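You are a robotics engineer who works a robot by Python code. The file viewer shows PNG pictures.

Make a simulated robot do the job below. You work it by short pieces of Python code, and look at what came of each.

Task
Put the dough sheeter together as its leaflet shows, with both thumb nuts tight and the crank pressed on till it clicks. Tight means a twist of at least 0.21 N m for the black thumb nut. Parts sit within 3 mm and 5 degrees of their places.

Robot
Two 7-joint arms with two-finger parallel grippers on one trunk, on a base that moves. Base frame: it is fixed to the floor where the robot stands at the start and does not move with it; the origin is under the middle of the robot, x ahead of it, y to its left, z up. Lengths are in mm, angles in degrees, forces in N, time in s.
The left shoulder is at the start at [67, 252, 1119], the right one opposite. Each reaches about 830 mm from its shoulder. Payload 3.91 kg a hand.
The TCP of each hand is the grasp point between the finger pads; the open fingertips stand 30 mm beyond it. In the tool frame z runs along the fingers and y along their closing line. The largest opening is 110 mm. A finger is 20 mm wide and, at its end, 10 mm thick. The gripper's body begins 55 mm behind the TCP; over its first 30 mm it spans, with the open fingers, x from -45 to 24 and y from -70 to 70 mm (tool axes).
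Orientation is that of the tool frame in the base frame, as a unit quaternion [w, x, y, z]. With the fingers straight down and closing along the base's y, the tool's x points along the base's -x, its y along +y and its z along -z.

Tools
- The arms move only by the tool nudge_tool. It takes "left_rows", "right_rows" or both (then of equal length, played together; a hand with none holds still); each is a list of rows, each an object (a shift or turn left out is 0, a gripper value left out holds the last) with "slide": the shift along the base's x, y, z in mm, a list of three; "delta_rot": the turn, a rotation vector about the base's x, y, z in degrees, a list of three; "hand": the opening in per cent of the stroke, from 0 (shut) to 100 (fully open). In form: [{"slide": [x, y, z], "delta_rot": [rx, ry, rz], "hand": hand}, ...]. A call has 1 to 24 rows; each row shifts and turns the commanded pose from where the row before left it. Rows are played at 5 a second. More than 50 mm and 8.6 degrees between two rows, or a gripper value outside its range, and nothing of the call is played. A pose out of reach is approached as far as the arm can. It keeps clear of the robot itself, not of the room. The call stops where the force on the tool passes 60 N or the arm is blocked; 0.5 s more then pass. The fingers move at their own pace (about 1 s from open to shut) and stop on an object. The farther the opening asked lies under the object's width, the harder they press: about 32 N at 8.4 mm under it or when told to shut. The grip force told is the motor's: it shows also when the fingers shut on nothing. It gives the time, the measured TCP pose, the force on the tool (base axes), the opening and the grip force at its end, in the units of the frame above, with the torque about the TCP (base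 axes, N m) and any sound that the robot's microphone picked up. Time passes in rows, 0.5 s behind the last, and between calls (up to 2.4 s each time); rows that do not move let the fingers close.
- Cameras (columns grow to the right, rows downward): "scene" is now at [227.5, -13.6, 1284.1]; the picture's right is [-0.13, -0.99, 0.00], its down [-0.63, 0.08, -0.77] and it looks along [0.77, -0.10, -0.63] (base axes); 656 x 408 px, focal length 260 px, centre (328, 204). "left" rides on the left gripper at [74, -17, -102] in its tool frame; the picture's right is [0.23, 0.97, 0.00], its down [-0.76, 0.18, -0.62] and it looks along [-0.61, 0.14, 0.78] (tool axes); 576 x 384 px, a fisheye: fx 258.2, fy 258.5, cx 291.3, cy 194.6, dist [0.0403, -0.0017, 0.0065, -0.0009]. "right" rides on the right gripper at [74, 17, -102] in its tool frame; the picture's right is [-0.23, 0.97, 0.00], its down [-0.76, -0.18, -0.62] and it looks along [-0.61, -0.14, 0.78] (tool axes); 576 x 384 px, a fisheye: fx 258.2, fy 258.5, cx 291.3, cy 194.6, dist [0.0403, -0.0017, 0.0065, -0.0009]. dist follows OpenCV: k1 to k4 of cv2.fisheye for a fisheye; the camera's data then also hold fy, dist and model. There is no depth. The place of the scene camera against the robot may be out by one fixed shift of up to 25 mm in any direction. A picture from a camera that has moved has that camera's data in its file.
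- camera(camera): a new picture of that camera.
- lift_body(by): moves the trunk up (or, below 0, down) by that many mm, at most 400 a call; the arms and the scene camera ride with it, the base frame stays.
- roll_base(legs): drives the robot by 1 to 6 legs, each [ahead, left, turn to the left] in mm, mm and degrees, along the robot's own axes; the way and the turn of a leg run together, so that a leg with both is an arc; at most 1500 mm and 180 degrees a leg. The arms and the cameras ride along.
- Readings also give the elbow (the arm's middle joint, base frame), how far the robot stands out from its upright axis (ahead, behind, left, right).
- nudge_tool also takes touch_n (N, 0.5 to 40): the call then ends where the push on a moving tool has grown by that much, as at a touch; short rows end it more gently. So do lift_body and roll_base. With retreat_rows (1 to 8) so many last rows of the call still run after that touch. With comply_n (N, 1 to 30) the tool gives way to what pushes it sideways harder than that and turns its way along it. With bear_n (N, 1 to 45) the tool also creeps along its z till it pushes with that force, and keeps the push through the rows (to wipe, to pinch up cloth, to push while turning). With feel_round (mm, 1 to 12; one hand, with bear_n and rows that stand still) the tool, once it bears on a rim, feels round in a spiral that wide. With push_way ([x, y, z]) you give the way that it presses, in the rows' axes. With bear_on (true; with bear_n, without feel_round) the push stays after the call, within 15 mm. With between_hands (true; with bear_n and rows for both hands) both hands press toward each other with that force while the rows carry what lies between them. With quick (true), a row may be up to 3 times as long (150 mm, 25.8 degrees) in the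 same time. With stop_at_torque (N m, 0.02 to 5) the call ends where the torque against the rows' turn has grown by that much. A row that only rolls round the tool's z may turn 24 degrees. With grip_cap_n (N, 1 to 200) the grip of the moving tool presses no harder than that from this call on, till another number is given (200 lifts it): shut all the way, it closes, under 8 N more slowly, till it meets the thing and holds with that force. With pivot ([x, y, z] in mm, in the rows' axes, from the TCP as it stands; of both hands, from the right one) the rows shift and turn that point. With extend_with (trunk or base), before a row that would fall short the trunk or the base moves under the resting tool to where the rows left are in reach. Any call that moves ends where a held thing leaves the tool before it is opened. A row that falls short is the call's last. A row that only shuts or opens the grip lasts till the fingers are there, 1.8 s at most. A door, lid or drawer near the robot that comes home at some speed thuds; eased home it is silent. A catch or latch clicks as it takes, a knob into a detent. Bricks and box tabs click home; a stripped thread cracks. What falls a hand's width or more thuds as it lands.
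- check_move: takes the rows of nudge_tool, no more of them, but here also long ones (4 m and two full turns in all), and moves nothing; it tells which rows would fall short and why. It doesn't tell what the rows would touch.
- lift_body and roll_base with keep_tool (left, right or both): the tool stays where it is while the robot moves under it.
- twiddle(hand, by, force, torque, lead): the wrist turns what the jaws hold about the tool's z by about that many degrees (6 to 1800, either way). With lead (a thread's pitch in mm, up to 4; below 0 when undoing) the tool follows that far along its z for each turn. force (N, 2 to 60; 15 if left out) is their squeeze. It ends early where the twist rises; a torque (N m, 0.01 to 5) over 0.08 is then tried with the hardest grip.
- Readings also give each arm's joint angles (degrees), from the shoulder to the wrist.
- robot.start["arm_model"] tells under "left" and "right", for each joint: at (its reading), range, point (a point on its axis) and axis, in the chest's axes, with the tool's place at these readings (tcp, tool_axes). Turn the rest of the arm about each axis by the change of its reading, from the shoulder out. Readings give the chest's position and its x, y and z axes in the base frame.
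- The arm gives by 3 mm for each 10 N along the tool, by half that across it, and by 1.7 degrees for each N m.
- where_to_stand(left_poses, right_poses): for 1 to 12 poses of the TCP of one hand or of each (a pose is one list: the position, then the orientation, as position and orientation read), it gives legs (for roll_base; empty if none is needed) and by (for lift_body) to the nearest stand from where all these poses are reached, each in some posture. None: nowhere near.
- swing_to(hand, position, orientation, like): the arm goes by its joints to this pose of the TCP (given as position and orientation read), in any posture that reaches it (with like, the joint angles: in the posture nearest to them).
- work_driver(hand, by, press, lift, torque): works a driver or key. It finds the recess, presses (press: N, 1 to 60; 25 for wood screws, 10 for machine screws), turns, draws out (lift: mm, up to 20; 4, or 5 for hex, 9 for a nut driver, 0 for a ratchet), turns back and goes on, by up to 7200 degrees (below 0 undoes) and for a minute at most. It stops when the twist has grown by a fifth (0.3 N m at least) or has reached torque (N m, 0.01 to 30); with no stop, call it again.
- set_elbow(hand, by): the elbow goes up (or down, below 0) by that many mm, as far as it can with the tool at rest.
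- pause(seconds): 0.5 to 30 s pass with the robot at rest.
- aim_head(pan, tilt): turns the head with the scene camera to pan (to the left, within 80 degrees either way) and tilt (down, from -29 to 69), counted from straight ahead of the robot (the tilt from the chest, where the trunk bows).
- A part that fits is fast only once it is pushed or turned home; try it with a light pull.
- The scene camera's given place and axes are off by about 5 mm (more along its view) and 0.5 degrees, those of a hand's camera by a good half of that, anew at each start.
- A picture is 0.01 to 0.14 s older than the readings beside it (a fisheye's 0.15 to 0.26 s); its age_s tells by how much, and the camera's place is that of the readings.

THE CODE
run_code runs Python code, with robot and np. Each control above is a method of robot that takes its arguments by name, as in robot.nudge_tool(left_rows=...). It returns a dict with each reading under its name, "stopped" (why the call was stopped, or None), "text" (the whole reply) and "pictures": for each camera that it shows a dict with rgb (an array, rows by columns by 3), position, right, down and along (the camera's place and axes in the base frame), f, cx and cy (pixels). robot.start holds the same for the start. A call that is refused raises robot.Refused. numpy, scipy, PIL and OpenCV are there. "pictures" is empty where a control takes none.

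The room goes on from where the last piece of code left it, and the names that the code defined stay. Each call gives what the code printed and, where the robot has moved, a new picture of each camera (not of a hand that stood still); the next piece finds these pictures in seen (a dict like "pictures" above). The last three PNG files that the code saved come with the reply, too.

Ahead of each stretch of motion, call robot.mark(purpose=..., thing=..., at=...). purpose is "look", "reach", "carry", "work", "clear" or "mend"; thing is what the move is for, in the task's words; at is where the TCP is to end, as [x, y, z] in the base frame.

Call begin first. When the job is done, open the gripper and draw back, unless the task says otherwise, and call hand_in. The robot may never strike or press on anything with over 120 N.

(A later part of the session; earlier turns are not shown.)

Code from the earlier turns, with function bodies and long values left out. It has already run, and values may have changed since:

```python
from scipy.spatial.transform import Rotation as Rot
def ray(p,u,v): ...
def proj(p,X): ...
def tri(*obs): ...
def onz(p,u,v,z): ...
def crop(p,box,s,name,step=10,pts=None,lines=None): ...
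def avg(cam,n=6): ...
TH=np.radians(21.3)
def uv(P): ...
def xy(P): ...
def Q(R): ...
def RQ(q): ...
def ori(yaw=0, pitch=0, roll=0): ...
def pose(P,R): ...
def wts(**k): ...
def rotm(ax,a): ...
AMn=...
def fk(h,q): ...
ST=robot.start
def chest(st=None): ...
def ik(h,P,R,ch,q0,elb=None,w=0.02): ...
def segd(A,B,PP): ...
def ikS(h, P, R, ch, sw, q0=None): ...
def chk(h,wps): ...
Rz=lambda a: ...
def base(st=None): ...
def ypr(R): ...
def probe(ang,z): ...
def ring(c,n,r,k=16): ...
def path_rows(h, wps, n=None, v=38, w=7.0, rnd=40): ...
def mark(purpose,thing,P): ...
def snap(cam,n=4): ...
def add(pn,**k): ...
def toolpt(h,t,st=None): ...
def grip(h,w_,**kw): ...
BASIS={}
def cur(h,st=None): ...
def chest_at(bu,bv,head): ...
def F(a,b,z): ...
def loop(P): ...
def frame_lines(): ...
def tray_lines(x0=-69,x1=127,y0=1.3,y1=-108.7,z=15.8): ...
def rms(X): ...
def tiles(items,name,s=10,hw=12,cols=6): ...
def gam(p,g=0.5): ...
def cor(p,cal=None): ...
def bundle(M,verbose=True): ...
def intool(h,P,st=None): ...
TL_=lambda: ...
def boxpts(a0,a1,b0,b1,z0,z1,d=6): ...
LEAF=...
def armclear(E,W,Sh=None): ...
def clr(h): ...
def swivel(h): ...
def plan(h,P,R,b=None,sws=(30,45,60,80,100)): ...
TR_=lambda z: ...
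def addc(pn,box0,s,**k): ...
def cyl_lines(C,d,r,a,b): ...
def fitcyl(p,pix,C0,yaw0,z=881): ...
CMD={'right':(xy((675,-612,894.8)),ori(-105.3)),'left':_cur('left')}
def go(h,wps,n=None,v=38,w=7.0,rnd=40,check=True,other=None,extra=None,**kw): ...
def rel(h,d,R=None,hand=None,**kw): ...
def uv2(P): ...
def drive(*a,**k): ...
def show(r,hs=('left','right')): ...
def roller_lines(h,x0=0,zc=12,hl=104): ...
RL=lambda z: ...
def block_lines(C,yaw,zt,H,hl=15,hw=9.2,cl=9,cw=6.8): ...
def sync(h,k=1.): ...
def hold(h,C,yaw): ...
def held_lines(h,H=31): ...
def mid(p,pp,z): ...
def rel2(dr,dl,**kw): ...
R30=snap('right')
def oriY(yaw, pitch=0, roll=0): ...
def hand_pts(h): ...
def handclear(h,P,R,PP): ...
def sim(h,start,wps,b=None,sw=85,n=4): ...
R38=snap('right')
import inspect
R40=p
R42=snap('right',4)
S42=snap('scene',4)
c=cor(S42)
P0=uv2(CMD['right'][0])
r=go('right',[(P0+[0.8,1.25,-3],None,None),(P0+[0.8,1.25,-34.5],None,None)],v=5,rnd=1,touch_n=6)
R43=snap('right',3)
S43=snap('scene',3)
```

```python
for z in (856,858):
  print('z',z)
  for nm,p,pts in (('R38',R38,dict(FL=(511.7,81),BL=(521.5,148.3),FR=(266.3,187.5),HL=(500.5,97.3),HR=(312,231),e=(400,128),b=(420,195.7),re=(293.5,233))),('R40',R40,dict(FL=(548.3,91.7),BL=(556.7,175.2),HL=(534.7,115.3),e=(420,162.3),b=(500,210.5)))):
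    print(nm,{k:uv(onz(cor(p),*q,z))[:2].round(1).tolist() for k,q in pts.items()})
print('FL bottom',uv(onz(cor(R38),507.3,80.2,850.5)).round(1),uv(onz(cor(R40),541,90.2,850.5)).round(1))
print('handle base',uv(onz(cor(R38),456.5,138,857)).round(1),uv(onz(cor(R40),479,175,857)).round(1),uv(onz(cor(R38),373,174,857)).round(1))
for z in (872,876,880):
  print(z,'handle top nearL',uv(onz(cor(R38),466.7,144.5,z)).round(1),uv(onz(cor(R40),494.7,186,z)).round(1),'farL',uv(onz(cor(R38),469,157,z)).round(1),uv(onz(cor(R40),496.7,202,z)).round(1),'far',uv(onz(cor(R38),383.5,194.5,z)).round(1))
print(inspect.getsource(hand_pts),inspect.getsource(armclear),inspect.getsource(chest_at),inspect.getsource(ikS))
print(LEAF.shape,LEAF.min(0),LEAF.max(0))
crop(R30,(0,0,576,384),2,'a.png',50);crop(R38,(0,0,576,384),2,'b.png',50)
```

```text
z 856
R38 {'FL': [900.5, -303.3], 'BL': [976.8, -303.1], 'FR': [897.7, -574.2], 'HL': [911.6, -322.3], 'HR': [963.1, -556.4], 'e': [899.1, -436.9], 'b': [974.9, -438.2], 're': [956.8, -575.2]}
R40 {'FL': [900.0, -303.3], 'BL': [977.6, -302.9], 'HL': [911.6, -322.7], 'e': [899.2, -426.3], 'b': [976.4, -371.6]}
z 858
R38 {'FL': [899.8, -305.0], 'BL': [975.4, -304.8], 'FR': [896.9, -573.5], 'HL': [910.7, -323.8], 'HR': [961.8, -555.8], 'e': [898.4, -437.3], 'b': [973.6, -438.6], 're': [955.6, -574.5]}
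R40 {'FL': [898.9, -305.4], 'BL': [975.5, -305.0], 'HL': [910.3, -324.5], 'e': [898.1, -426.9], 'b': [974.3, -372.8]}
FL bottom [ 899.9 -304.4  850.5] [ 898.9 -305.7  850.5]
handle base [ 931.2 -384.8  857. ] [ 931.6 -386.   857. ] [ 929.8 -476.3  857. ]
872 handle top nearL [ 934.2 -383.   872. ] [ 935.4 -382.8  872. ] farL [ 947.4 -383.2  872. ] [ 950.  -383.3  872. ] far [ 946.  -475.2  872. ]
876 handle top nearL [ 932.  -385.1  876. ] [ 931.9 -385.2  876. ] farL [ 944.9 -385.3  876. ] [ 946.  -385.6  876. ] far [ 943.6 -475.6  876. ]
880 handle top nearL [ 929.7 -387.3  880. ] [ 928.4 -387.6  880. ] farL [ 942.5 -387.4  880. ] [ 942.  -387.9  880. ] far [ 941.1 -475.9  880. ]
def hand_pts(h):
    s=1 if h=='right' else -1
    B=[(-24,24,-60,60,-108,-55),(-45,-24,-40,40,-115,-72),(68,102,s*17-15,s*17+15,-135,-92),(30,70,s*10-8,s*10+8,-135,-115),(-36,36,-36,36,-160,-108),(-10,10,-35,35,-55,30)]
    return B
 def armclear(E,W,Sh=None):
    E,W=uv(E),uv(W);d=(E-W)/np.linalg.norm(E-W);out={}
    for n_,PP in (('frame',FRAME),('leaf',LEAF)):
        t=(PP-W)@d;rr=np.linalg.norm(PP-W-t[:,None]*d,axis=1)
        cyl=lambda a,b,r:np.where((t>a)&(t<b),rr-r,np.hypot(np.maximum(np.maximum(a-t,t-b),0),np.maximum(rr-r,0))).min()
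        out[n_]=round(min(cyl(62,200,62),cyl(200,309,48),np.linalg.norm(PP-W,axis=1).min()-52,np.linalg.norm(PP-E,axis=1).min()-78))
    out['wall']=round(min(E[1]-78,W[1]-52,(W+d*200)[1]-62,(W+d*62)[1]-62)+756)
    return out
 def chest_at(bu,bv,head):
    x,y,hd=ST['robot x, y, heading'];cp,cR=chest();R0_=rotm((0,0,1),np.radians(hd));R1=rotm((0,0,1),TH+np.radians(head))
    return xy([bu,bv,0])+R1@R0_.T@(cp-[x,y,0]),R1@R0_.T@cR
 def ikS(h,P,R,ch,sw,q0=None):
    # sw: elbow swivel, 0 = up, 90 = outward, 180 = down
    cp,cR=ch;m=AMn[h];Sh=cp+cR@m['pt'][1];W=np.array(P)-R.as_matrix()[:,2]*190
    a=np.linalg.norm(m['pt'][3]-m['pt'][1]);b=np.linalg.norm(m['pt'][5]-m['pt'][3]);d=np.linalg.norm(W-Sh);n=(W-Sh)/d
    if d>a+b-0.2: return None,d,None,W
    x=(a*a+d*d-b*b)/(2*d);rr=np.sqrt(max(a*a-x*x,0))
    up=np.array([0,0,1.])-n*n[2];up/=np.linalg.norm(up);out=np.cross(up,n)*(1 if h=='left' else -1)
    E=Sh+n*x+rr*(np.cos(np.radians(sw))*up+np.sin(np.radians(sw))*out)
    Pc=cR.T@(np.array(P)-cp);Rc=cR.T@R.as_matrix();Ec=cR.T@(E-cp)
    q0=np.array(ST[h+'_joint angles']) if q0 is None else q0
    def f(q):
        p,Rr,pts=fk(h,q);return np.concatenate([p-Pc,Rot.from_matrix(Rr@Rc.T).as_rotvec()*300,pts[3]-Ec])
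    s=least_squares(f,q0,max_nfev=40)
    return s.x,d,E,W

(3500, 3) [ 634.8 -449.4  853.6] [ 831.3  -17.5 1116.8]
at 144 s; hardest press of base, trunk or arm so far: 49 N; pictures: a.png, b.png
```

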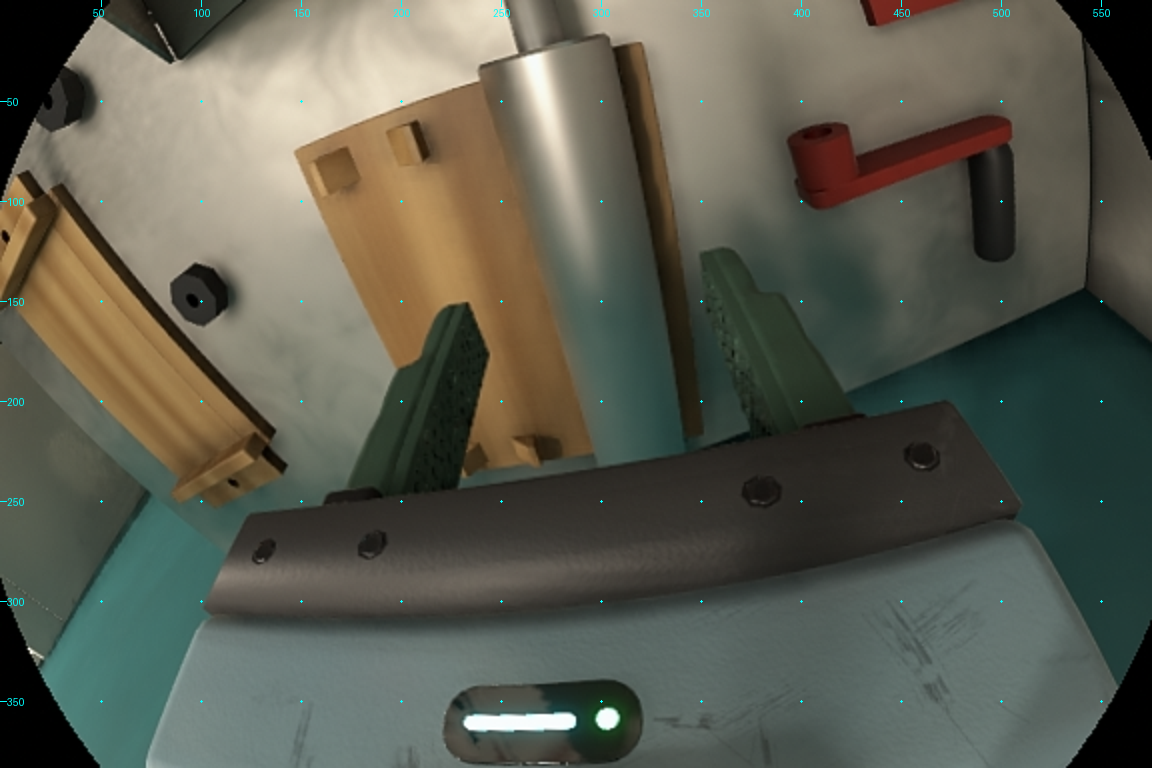

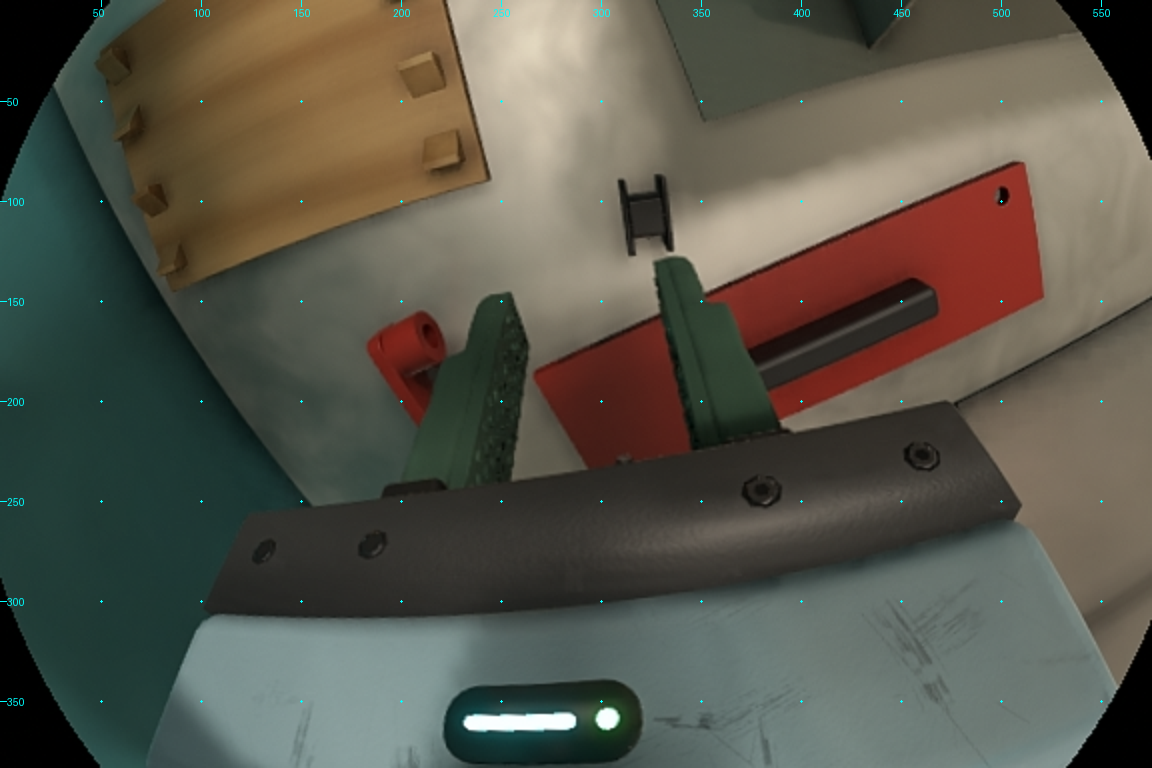

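```python
m=AMn['right'];print(np.linalg.norm(m['pt'][3]-m['pt'][1]),np.linalg.norm(m['pt'][5]-m['pt'][3]),m['rng'])
print('foot corner',uv(onz(cor(R38),352,60,852)).round(),'fin',uv(onz(cor(R38),435,23,853)).round(), uv(onz(cor(R38),530,17,852)).round())
for b in ((232,-150,6),(205,-165,18),(205,-165,22)):
  for roll in (15,22,30):
    print(b,roll,'hand-leaf',handclear('right',(937,-460,889),ori(-90.5,0,roll),LEAF))
    plan('right',(937,round(-445-24*np.sin(np.radians(roll))),889),ori(-90.5,0,roll),b=b,sws=(60,90))
print(r['text'])
```

```text
334.1313065248451 308.69444439445294 [[ -66.  170.]
 [ -23.  147.]
 [-147.  147.]
 [   2.  144.]
 [-164.  164.]
 [-115.  115.]
 [-172.  172.]]
foot corner [ 827. -452.  852.] fin [ 824. -368.  853.] [ 847. -252.  852.]
(232, -150, 6) 15 hand-leaf 135
right (937, -451, 889) sw 60 [ 123   32 -123   40  -48   74  -85] d 623 E [ 636. -517. 1137.] {'frame': 266, 'leaf': -2, 'wall': 161} 
right (937, -451, 889) sw 90 [112  35 -88  40 -77  83 -80] d 623 E [ 630. -527. 1097.] {'frame': 267, 'leaf': 5, 'wall': 151} 
(232, -150, 6) 22 hand-leaf 140
right (937, -454, 889) sw 60 [ 121   33 -122   35  -40   75  -91] d 628 E [ 635. -520. 1128.] {'frame': 267, 'leaf': 12, 'wall': 158} 
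right (937, -454, 889) sw 90 [111  35 -88  35 -70  83 -86] d 628 E [ 630. -528. 1094.] {'frame': 268, 'leaf': 17, 'wall': 150} 
(232, -150, 6) 30 hand-leaf 149
right (937, -457, 889) sw 60 [ 118   32 -121   28  -32   79  -98] d 636 E [ 636. -516. 1112.] {'frame': 261, 'leaf': 22, 'wall': 149} 
right (937, -457, 889) sw 90 [110  34 -87  28 -62  85 -93] d 636 E [ 632. -522. 1088.] {'frame': 261, 'leaf': 25, 'wall': 148} 
(205, -165, 18) 15 hand-leaf 135
right (937, -451, 889) sw 60 [ 129   50 -128   51  -49   70  -82] d 604 E [ 641. -538. 1152.] {'frame': 291, 'leaf': 8, 'wall': 140} 
right (937, -451, 889) sw 90 [110  53 -86  51 -78  82 -76] d 604 E [ 634. -552. 1097.] {'frame': 292, 'leaf': 18, 'wall': 126} 
(205, -165, 18) 22 hand-leaf 140
right (937, -454, 889) sw 60 [ 127   51 -127   48  -41   71  -88] d 610 E [ 639. -543. 1144.] {'frame': 293, 'leaf': 24, 'wall': 135} 
right (937, -454, 889) sw 90 [109  54 -85  48 -71  81 -81] d 610 E [ 631. -555. 1094.] {'frame': 294, 'leaf': 32, 'wall': 123} 
(205, -165, 18) 30 hand-leaf 149
right (937, -457, 889) sw 60 [ 124   51 -125   43  -33   73  -95] d 618 E [ 638. -545. 1132.] {'frame': 293, 'leaf': 38, 'wall': 133} 
right (937, -457, 889) sw 90 [107  54 -84  43 -62  82 -87] d 618 E [ 630. -555. 1088.] {'frame': 294, 'leaf': 45, 'wall': 123} 
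(205, -165, 22) 15 hand-leaf 135
right (937, -451, 889) sw 60 [ 134   57 -133   57  -50   68  -81] d 592 E [ 644. -546. 1160.] {'frame': 301, 'leaf': 12, 'wall': 132} 
right (937, -451, 889) sw 90 [108  61 -84  57 -78  81 -74] d 592 E [ 635. -561. 1097.] {'frame': 302, 'leaf': 23, 'wall': 117} 
(205, -165, 22) 22 hand-leaf 140
right (937, -454, 889) sw 60 [ 132   58 -132   54  -42   69  -87] d 598 E [ 642. -552. 1152.] {'frame': 303, 'leaf': 27, 'wall': 126} 
right (937, -454, 889) sw 90 [107  62 -83  54 -71  80 -79] d 598 E [ 632. -565. 1094.] {'frame': 305, 'leaf': 37, 'wall': 113} 
(205, -165, 22) 30 hand-leaf 149
right (937, -457, 889) sw 60 [ 128   59 -129   49  -34   71  -94] d 607 E [ 641. -555. 1140.] {'frame': 304, 'leaf': 43, 'wall': 123} 
right (937, -457, 889) sw 90 [104  62 -81  49 -63  81 -85] d 607 E [ 630. -566. 1088.] {'frame': 305, 'leaf': 51, 'wall': 112} 
t: 144.2
left_position: [386.6, 349.5, 1161.4]
left_orientation: [0.086, -0.185, 0.979, 0.016]
left_wrist_force: [0.8, 1.1, -0.8]
left_ft_torque: [0.01, 0.02, 0.0]
left_gripper_width: 29.6
left_gripper_force: 0.0
left_joint angles: [144.6, 68.5, -77.0, 120.3, -69.2, 111.0, -123.3]
left_elbow: [133.7, 487.7, 1196.3]
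right_position: [551.9, 15.5, 1067.5]
right_orientation: [-0.103, -0.177, 0.979, -0.018]
right_wrist_force: [3.7, -0.4, 2.0]
right_ft_torque: [-0.05, -0.11, 0.03]
right_gripper_width: 17.6
right_gripper_force: 31.8
right_joint angles: [148.8, 18.1, -105.7, 98.7, -49.9, 84.5, -106.5]
right_elbow: [590.6, -277.6, 1287.7]
right joints allow a turn about the tool's z of: [300.0, -80.0]
trunk travel left (down, up): [-389.0, 125.0]
robot x, y, heading: [144.9, -101.1, 21.3]
stands out: [511.0, 295.0, 622.0, 393.0]
chest position: [192.3, -80.2, 1133.9]
chest axes: [[0.8255, 0.3184, -0.4661], [-0.3598, 0.933, 0.0002], [0.4349, 0.1675, 0.8847]]
head pan, tilt: [11.9, 53.7]
hardest press of base, trunk or arm so far: 49 N
at 144 s; hardest press of base, trunk or arm so far: 49 N; pictures: none, as the robot has not moved
```

```python
mark('clear','black block',(524,-187,1125))
grip('right',30)
P0=uv2(CMD['right'][0])
r=go('right',[(P0+[0,0,50],None,None)],v=25)
mark('reach','bridge',(937,-451,889))
r=go('right',[((535,-220,1165),ori(-15,-8,3),38),((565,-390,1190),Rot.from_euler('z',-20,degrees=True)*ori(-60,0,15),45)],v=36)
print(clr('right'))
S44=snap('scene',4);crop(S44,(160,100,460,360),4,'a.png',20)
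```

```text
t 144.7 stopped: None base [  98.2 -146.8    0. ] trunk 125.0
  right [ 517.5 -185.6 1066.3] ypr [ -0.8 -11.9   0.1] F [-0.5  0.3  0.7] T [0. 0. 0.] w 29.6 g 0.0 q [ 149   18 -106   99  -50   84 -106] elb [ 448. -472. 1288.]
  !! left_mean force: [-0.12, 0.25, -0.12]
  !! right_mean force: [1.35, -0.04, 0.86]
t 145.9 stopped: None base [  98.3 -146.8    0. ] trunk 125.0
  right [ 517.  -184.4 1115.3] ypr [ -0.8 -11.9   0.1] F [ 0.4  0.2 -0.5] T [ 0.02 -0.01 -0.01] w 29.6 g 0.1 q [ 153   18 -104   95  -46   90 -108] elb [ 439. -470. 1307.]
t 148.9 stopped: None base [  98.3 -146.8    0. ] trunk 125.0
  right [ 561.9 -387.7 1190.2] ypr [-80.8   5.2  13.8] F [0.6 0.1 0.6] T [ 0.    0.   -0.04] w 44.5 g 0.1 q [155  52 -96 100 -58  95 -47] elb [ 347. -643. 1260.]
{'frame': 334, 'leaf': 298, 'wall': 36}
at 149 s; hardest press of base, trunk or arm so far: 49 N; pictures: scene, right, a.png
```

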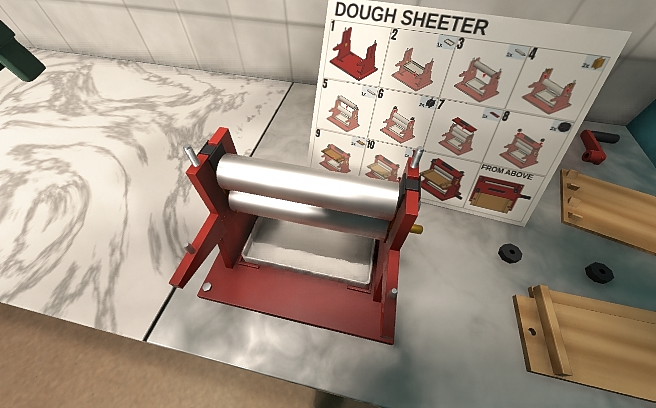

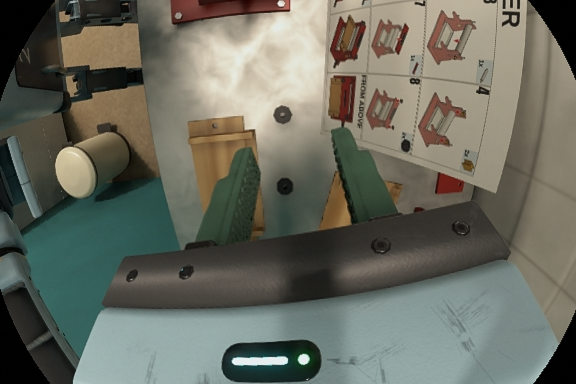

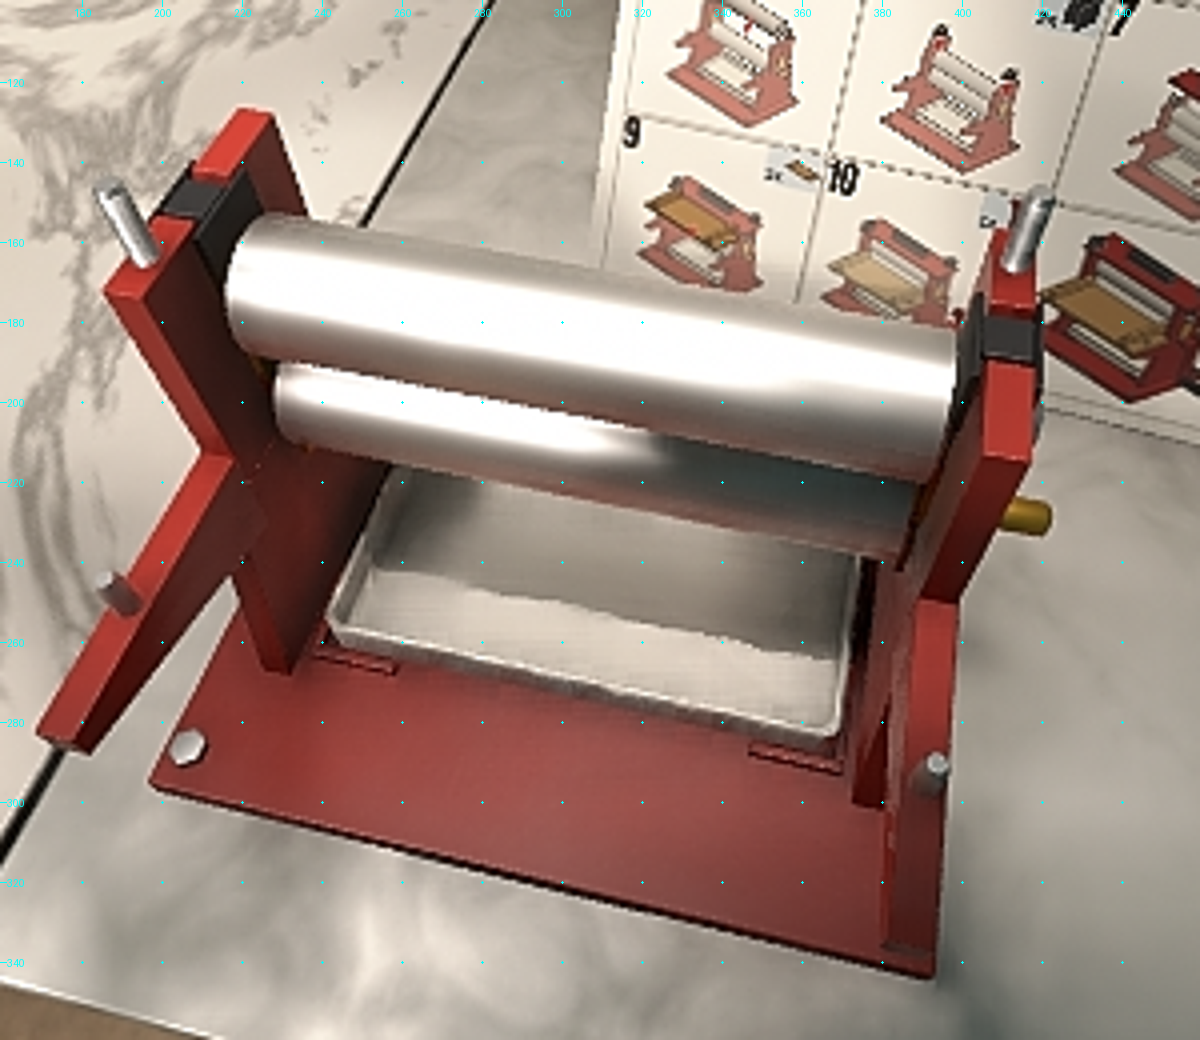

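```python
R44=snap('right',3)
r=drive(198,-170,20)
RB=ori(-90.5,0,26)
print(swivel('right'))
P0=uv2(CMD['right'][0])
wps=[((800,-400,1200),ori(-75,0,22)),((900,-490,1165),RB),((937,-490,1050),None),((937,-470,945),None)]
sim('right',(P0,CMD['right'][1]),wps,sw=65,n=3)
R45=snap('right',3)
```

```text
t 150.5 stopped: None base [ 205.7 -165.4   19.9] trunk 125.0
  left [ 453.4  273.8 1161.5] ypr [19.7  9.6  3.3] F [-0.7  0.1  0.8] T [ 0.01 -0.02 -0.01] w 29.6 g 0.1 q [ 144   69  -77  120  -69  111 -123] elb [ 203.  419. 1198.]
  right [ 719.  -241.2 1190.3] ypr [-60.1   0.   15. ] F [0.  1.2 0.2] T [-0.03 -0.01  0.01] w 44.5 g 0.0 q [155  52 -95 100 -58  95 -48] elb [ 603. -550. 1263.]
90
[ 746. -294. 1194.] [ 186   48 -142   97  -39   80  -66] 470 {'frame': 329, 'leaf': 204, 'wall': 110} hand-leaf 55 [1]
[ 773. -347. 1197.] [ 190   50 -151   91  -36   82  -72] 493 {'frame': 363, 'leaf': 196, 'wall': 96} hand-leaf 51 [1, 3]
[ 800. -400. 1200.] [ 191   51 -158   82  -34   85  -78] 523 {'frame': 391, 'leaf': 195, 'wall': 89} hand-leaf 50 [1, 3]
[ 833. -430. 1188.] [ 184   52 -156   72  -34   88  -79] 553 {'frame': 383, 'leaf': 185, 'wall': 93} hand-leaf 41 [1, 3]
[ 867. -460. 1177.] [ 175   52 -152   60  -33   92  -81] 585 {'frame': 365, 'leaf': 176, 'wall': 103} hand-leaf 57 [1, 3]
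[ 900. -490. 1165.] [ 163   50 -144   42  -34   98  -84] 619 {'frame': 337, 'leaf': 158, 'wall': 125} hand-leaf 87 
[ 912. -490. 1127.] [ 158   51 -141   43  -35   95  -86] 618 {'frame': 331, 'leaf': 134, 'wall': 123} hand-leaf 96 
[ 925. -490. 1088.] [ 151   52 -137   41  -36   92  -87] 620 {'frame': 323, 'leaf': 109, 'wall': 125} hand-leaf 97 
[ 937. -490. 1050.] [ 144   52 -132   38  -38   90  -89] 625 {'frame': 311, 'leaf': 84, 'wall': 126} hand-leaf 103 
[ 937. -483. 1015.] [ 141   54 -131   43  -39   85  -89] 618 {'frame': 313, 'leaf': 71, 'wall': 124} hand-leaf 106 
[ 937. -477.  980.] [ 137   55 -129   45  -40   81  -89] 614 {'frame': 313, 'leaf': 58, 'wall': 120} hand-leaf 111 
[ 937. -470.  945.] [ 132   55 -126   47  -41   78  -89] 612 {'frame': 310, 'leaf': 47, 'wall': 120} hand-leaf 122
at 150 s; hardest press of base, trunk or arm so far: 49 N; pictures: scene, right, left
```

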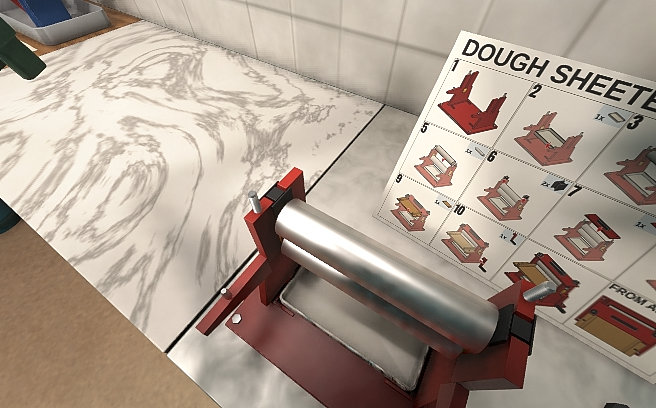

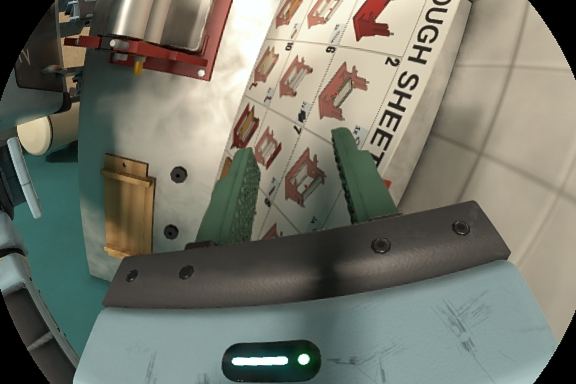

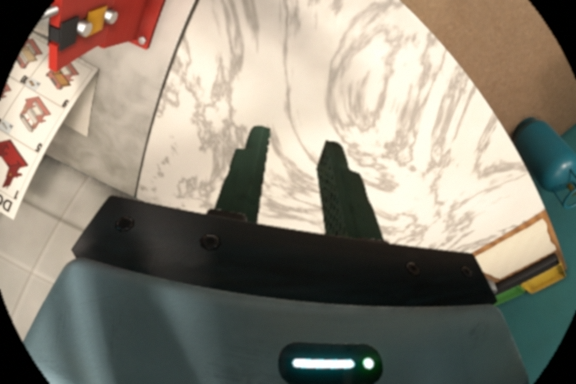

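```python
wps=[((800,-395,1198),ori(-75,0,22),None),((900,-485,1165),RB,None),((935,-485,1050),None,None),((937,-460,935),None,44)]
r=go('right',wps,v=36)
print(clr('right'),swivel('right'))
R46=snap('right',4)
def bridge_lines(C,yaw,z):
    c,s=np.cos(np.radians(yaw)),np.sin(np.radians(yaw));P=lambda a,b,dz:xy((C[0]+a*c-b*s,C[1]+a*s+b*c,z+dz))
    L=loop([P(a,b,0) for a,b in ((-38,135),(38,135),(38,-135),(-38,-135))])+loop([P(a,b,19) for a,b in ((-7,54),(7,54),(7,-54),(-7,-54))])
    for a,b in ((-26,116),(26,-116)): L+=loop([P(a+5*np.cos(t),b+5*np.sin(t),0) for t in np.linspace(0,2*np.pi,13)[:-1]])
    return L
crop(R46,(150,0,450,260),4,'a.png',20,lines=bridge_lines((937,-439.3),-0.55,857))
```

```text
t 154.4 stopped: None base [ 206.2 -165.5   19.9] trunk 125.0
  right [ 939.  -459.4  935.4] ypr [-90.7   0.1  26. ] F [ 0.7  0.1 -0.3] T [-0.01  0.    0.01] w 44.5 g 0.0 q [ 122   57 -103   47  -56   81  -84] elb [ 633. -564. 1130.]
{'frame': 307, 'leaf': 41, 'wall': 116} 80
at 154 s; hardest press of base, trunk or arm so far: 49 N; pictures: scene, right, a.png
```

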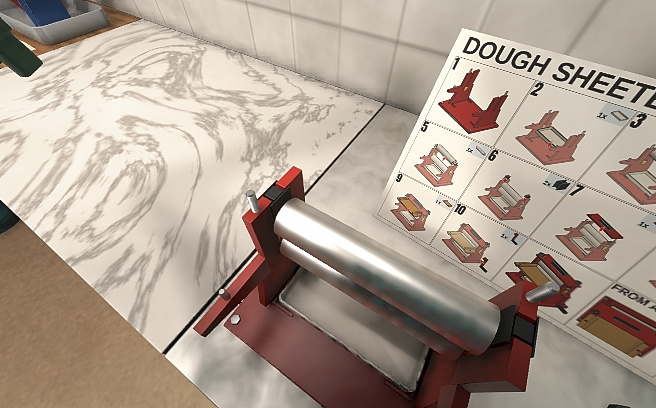

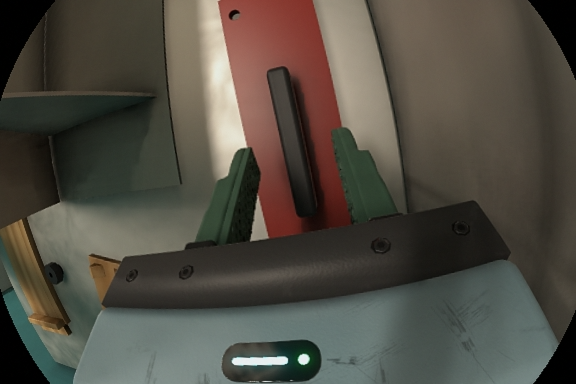

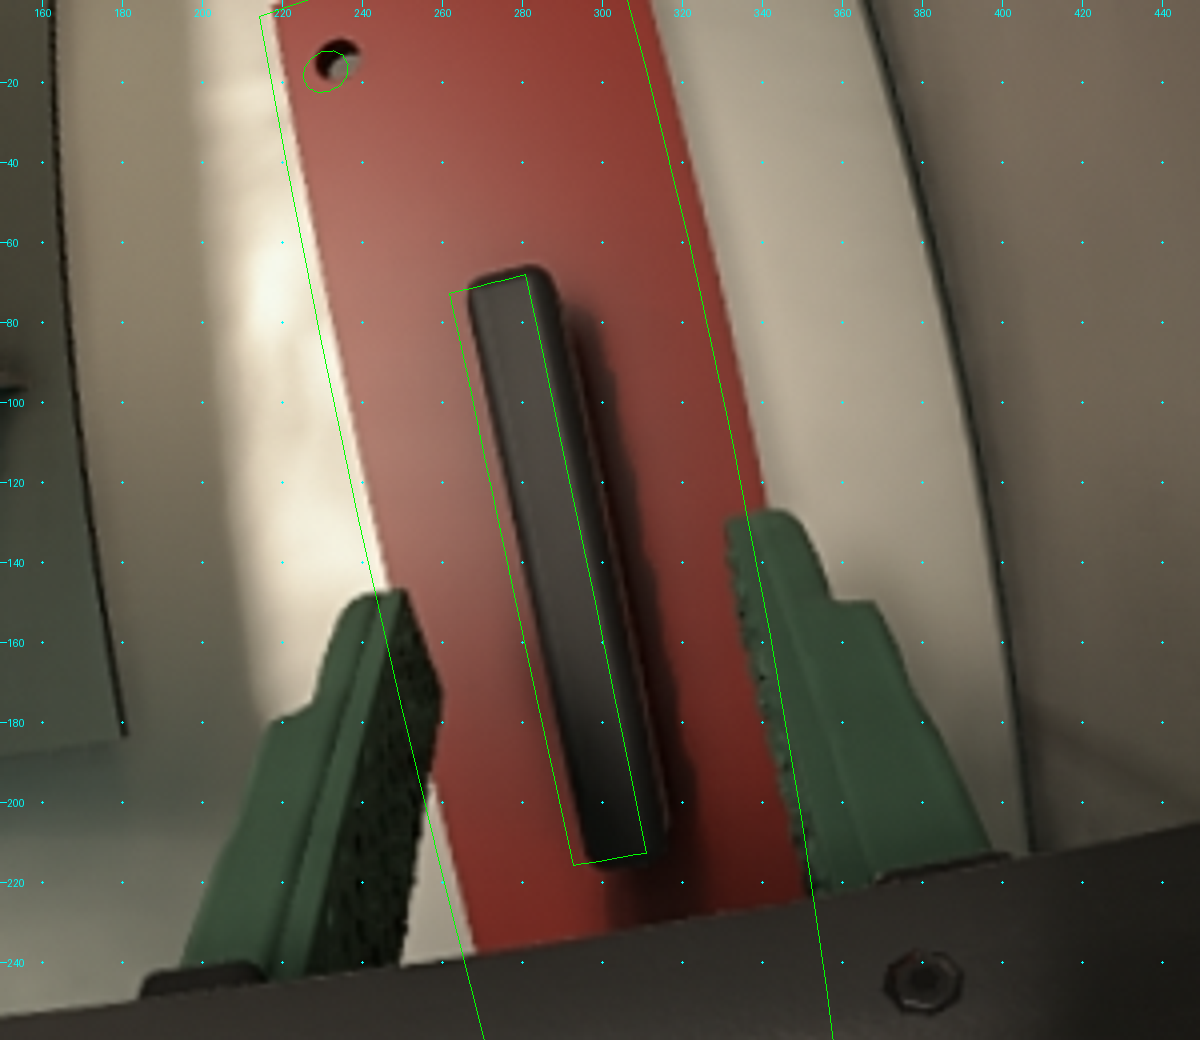

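```python
r=go('right',[((937.7,-448,891),None,34)],v=16)
if not r['stopped'] and abs(ST['right_wrist_force'][2])<4:
    grip('right',0)
R47=snap('right',4)
crop(R47,(150,0,450,260),4,'a.png',20,lines=bridge_lines((939.5,-438.5),-0.55,857))
print(clr('right'))
```

```text
t 155.8 stopped: None base [ 206.2 -165.5   19.9] trunk 125.0
  right [ 939.  -446.3  890.9] ypr [-90.7   0.1  26. ] F [ 0.5 -0.5  0.6] T [-0.02 -0.03 -0.01] w 33.7 g 0.1 q [ 117   56 -102   48  -55   76  -84] elb [ 633. -556. 1111.]
t 156.4 stopped: None base [ 206.2 -165.5   19.9] trunk 125.0
  right [ 940.3 -446.3  891.3] ypr [-90.8   0.2  26. ] F [-0.4 -0.4 -0.3] T [-0.01  0.   -0.04] w 15.7 g 31.8 q [ 116   56 -102   47  -55   76  -85] elb [ 633. -556. 1111.]
  !! left_mean force: [-0.3, -0.01, 0.01]
  !! right_mean force: [-0.63, -0.12, 0.5]
{'frame': 299, 'leaf': 35, 'wall': 122}
at 156 s; hardest press of base, trunk or arm so far: 49 N; pictures: scene, right, a.png
```

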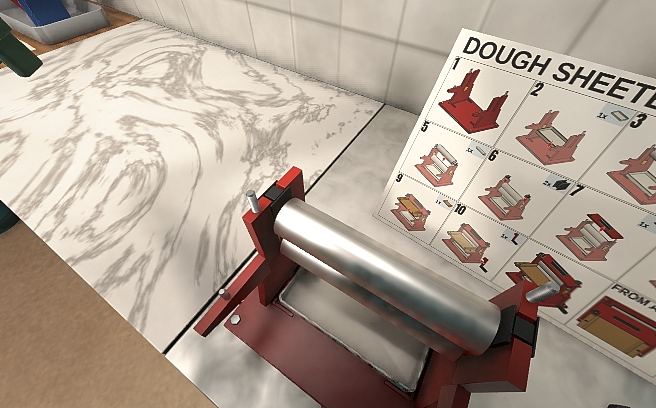

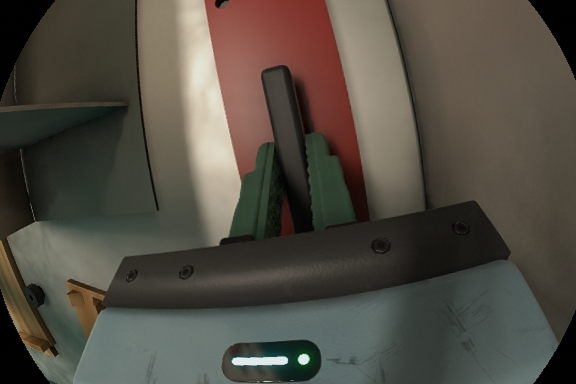

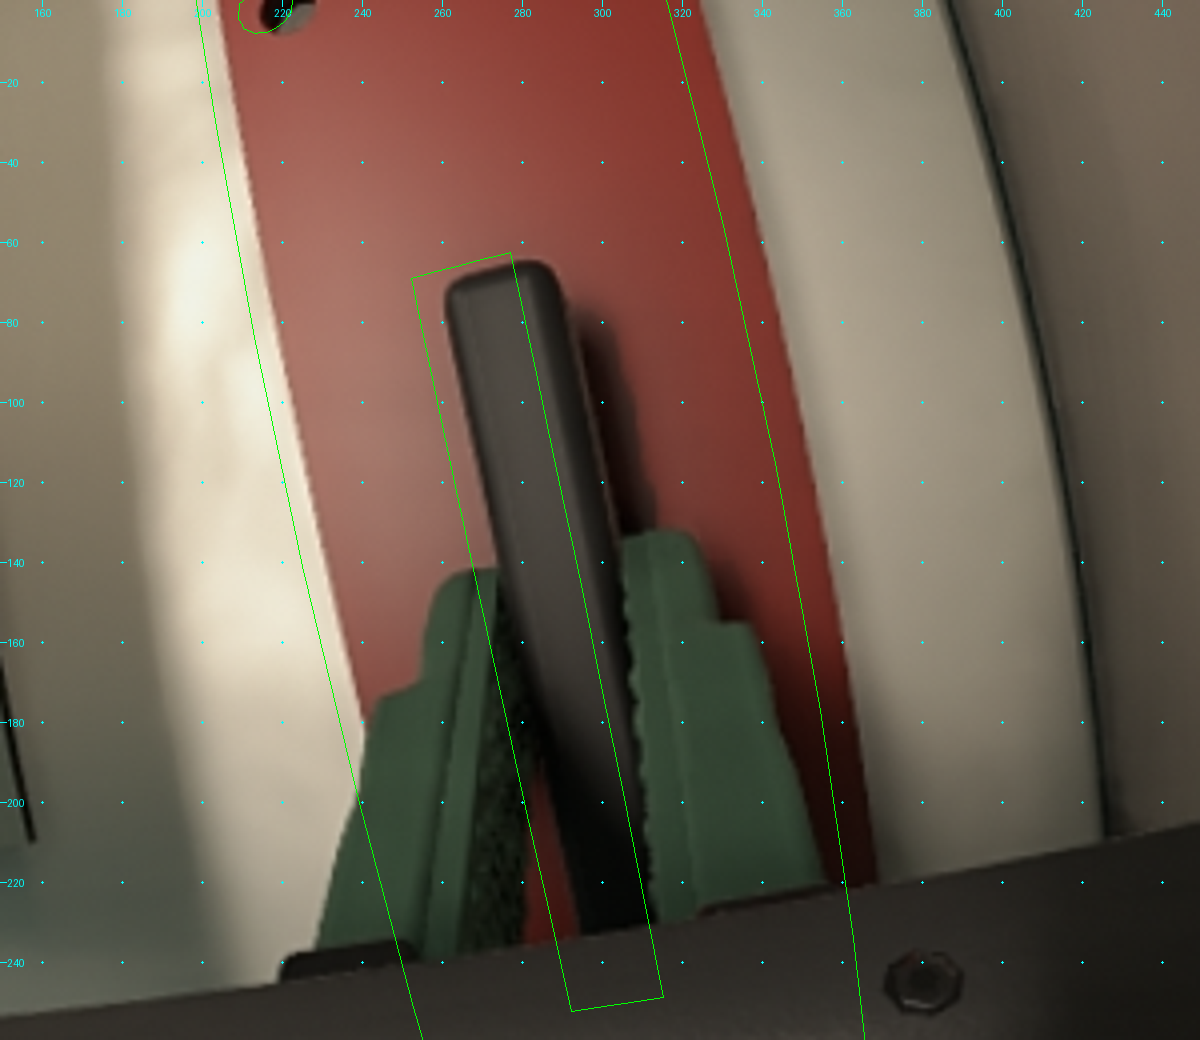

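```python
mark('carry','bridge',(517,-78,1089))
Rend=Rot.from_euler('z',19.9,degrees=True)*ori(-90.6,0,26)
wps=[((935,-450,960),RB,None),((900,-445,1165),None,None),((800,-335,1208),None,None),((607,-42,1165),Rend,None)]
sim('right',(uv2(CMD['right'][0]),RB),[(a,b) for a,b,c in wps],sw=85,n=3)
BASIS.update(CMD);rows=path_rows('right',wps,None,34,7,40);BASIS.clear();print(len(rows));print(robot.check_move(right_rows=rows[:24])['text'])
# bridge-to-leaflet clearance along the path
p,R=CMD['right'];Rrel=RB.inv()*Rot.from_euler('z',TH);o=RB.inv().apply(xy((1,7.3,-40.8)))
best=[]
for row in rows:
    p=p+row['slide'];R=Rot.from_rotvec(row.get('delta_rot',[0,0,0]),degrees=True)*R
    T=(R*Rrel).inv().apply(np.array([xy(q) for q in LEAF[::3]])-(p+R.apply(o)))
    best.append(round(np.linalg.norm(np.maximum(np.abs(T-[0,0,3])-[38,135,3],0),axis=1).min()))
print(best)
```

```text
[ 937. -449.  914.] [115  58 -94  50 -61  80 -81] 606 {'frame': 306, 'leaf': 38, 'wall': 114} hand-leaf 130 
[ 936. -449.  937.] [119  58 -96  51 -61  82 -80] 604 {'frame': 310, 'leaf': 37, 'wall': 112} hand-leaf 119 
[ 935. -450.  960.] [123  58 -99  51 -60  83 -79] 603 {'frame': 313, 'leaf': 40, 'wall': 110} hand-leaf 107 
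[ 923. -448. 1028.] [ 135   60 -106   55  -57   88  -75] 596 {'frame': 326, 'leaf': 62, 'wall': 102} hand-leaf 81 
[ 912. -447. 1097.] [ 146   58 -113   54  -54   93  -73] 598 {'frame': 332, 'leaf': 98, 'wall': 105} hand-leaf 77 
[ 900. -445. 1165.] [ 155   54 -117   49  -51   99  -72] 607 {'frame': 333, 'leaf': 137, 'wall': 118} hand-leaf 81 
[ 867. -408. 1179.] [ 162   57 -121   64  -49   95  -62] 574 {'frame': 352, 'leaf': 149, 'wall': 98} hand-leaf 53 
[ 833. -372. 1194.] [ 168   58 -122   75  -47   92  -53] 544 {'frame': 363, 'leaf': 160, 'wall': 90} hand-leaf 46 
[ 800. -335. 1208.] [ 171   58 -122   83  -46   90  -45] 518 {'frame': 363, 'leaf': 174, 'wall': 88} hand-leaf 61 [1]
[ 736. -237. 1194.] [ 163   54 -108   98  -48   84  -32] 466 {'frame': 303, 'leaf': 170, 'wall': 110} hand-leaf 61 
[ 671. -140. 1179.] [151  45 -93 105 -52  79 -20] 439 {'frame': 241, 'leaf': 146, 'wall': 168} hand-leaf 116 
[ 607.  -42. 1165.] [143  29 -83 104 -59  77 -10] 441 {'frame': 193, 'leaf': 114, 'wall': 260} hand-leaf 172 
25
every row is in reach
[208, 193, 174, 153, 132, 111, 89, 70, 57, 42, 30, 36, 43, 47, 45, 41, 38, 39, 46, 59, 72, 86, 99, 110, 117]
at 156 s; hardest press of base, trunk or arm so far: 49 N; pictures: scene
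```

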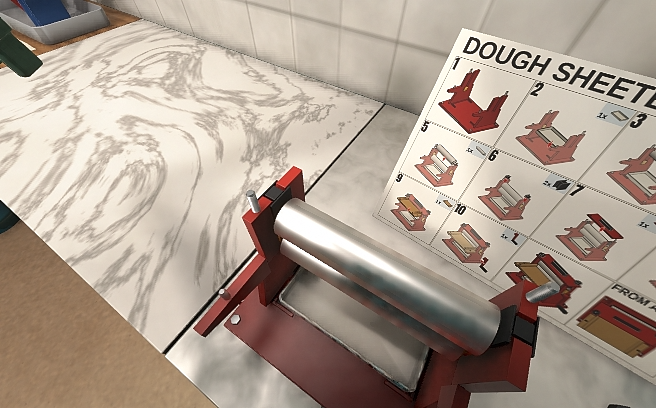

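```python
wps=[((935,-450,960),RB,None),((910,-445,1190),None,None),((790,-320,1218),None,None),((607,-42,1170),Rend,None)]
r=go('right',wps,v=38)
R48=snap('right',3)
crop(R48,(150,0,450,260),4,'a.png',20)
print(clr('right'))
```

```text
t 161.5 stopped: None base [ 206.2 -165.5   19.9] trunk 125.0
  right [ 610.   -42.8 1170. ] ypr [-68.4  -9.4  24.5] F [ 1.  -0.8 -5.3] T [ 0.01 -0.03 -0.01] w 15.7 g 31.6 q [148  30 -89 104 -55  74 -14] elb [ 646. -425. 1277.]
{'frame': 204, 'leaf': 137, 'wall': 254}
at 161 s; hardest press of base, trunk or arm so far: 49 N; pictures: scene, right, a.png
```

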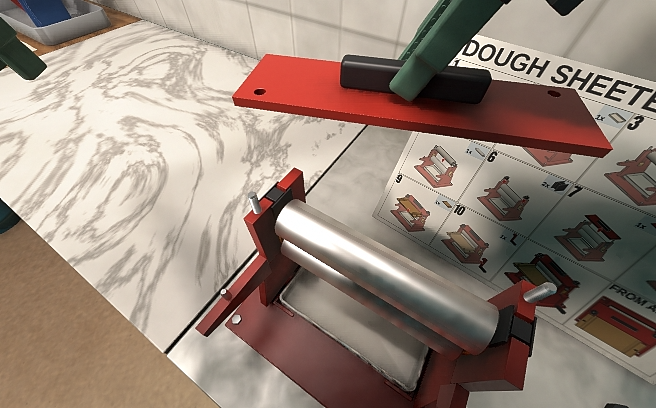

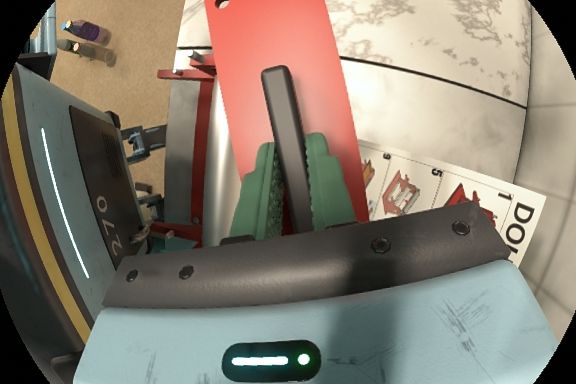

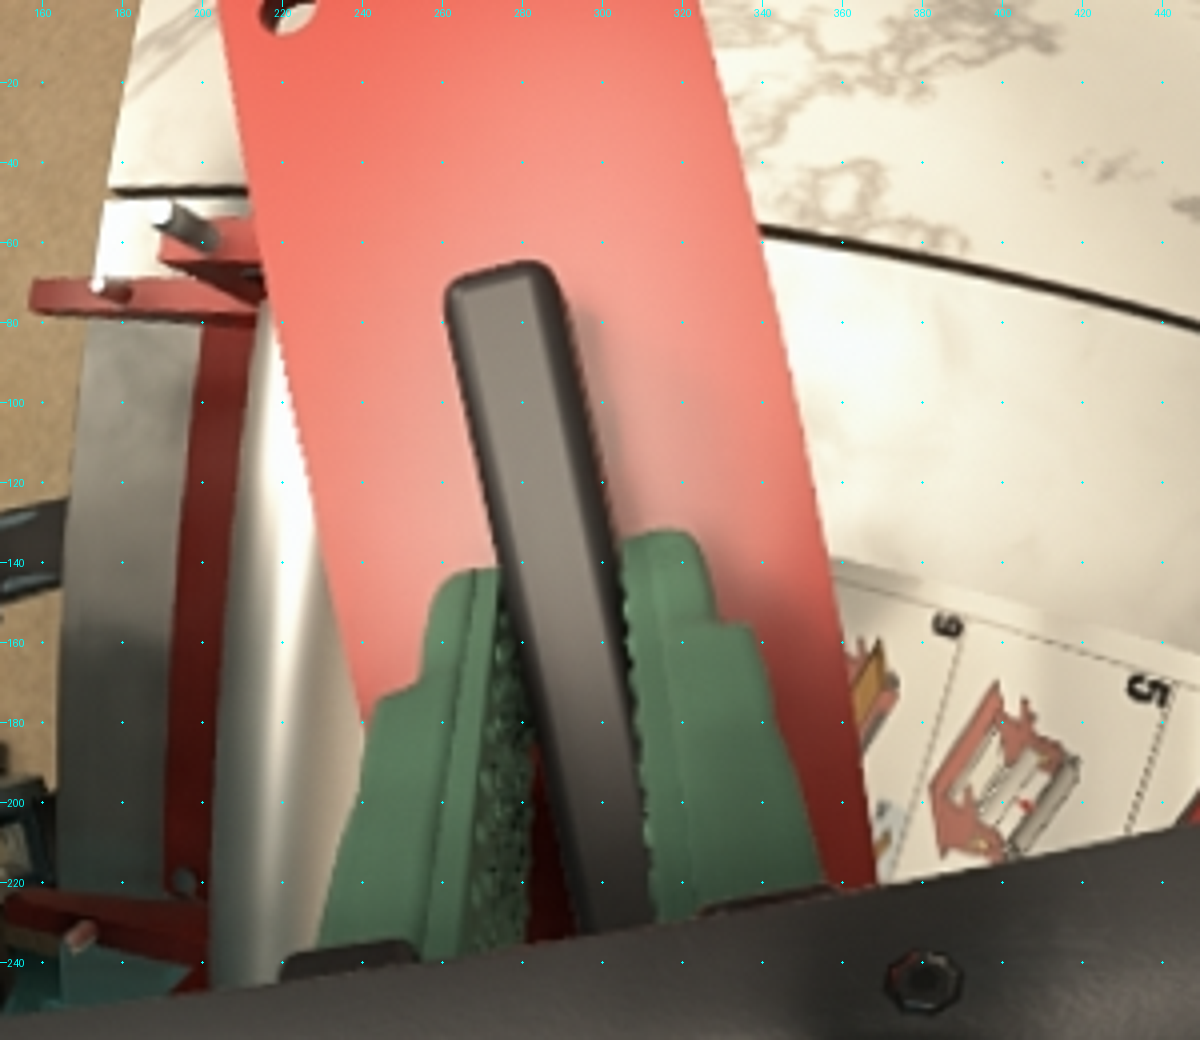

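```python
S48=snap('scene',4)
print(uv(onz(cor(R48),104,38,0)).round(),uv(onz(cor(R48),110,58,0)).round(),uv(onz(cor(R48),163,135,30)).round())
crop(R48,(30,0,200,170),5,'a.png',20)
```

```text
[-816.  505.    0.] [-727.  360.    0.] [-219. -106.   30.]
at 161 s; hardest press of base, trunk or arm so far: 49 N; pictures: a.png
```

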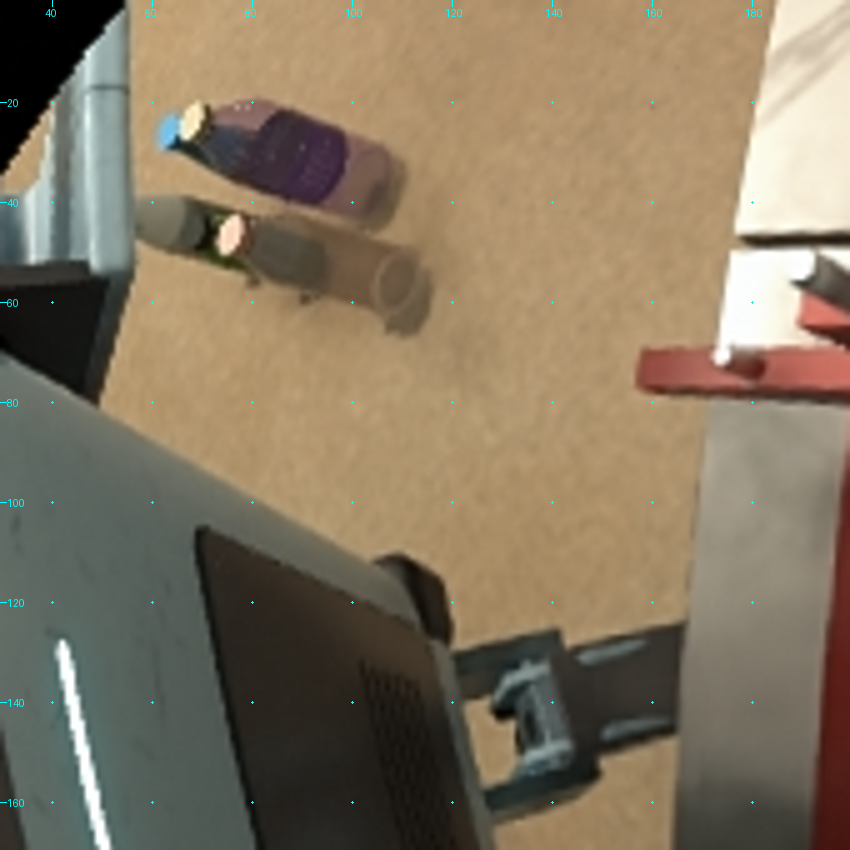

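```python
r=drive(103,-62,0)
S49=snap('scene',3)
r=go('right',[((516,-78,1124),ori(-90.6,0,26),None)],v=22)
S50=snap('scene',4);L50=snap('left',4);R50=snap('right',4)
crop(S50,(200,80,560,280),3.5,'a.png',20)
crop(L50,(0,0,200,150),5,'b.png',10)
```

```text
t 163.6 stopped: None base [ 99.7 -61.5  -0.5] trunk 124.0
  left [ 487.4  267.2 1160.7] ypr [-0.   9.9 -0.1] F [0.3 0.6 0. ] T [ 0.01 -0.01 -0.02] w 29.6 g 0.1 q [ 144   69  -77  120  -69  111 -123] elb [ 299.  486. 1197.]
  right [ 524.7  -84.  1170.2] ypr [-90.7   0.1  26. ] F [-0.3 -0.2 -4.1] T [-0.06  0.   -0.01] w 15.7 g 31.9 q [148  30 -89 103 -54  74 -14] elb [ 429. -453. 1278.]
t 164.6 stopped: None base [ 99.5 -61.3  -0.5] trunk 124.0
  right [ 516.5  -79.9 1123.5] ypr [-90.9   0.2  25.9] F [ 0.5 -0.5 -4.7] T [-0.06  0.04 -0.04] w 15.7 g 31.7 q [144  30 -91 110 -60  68 -10] elb [ 433. -460. 1262.]
at 165 s; hardest press of base, trunk or arm so far: 49 N; pictures: scene, right, left, a.png, b.png
```

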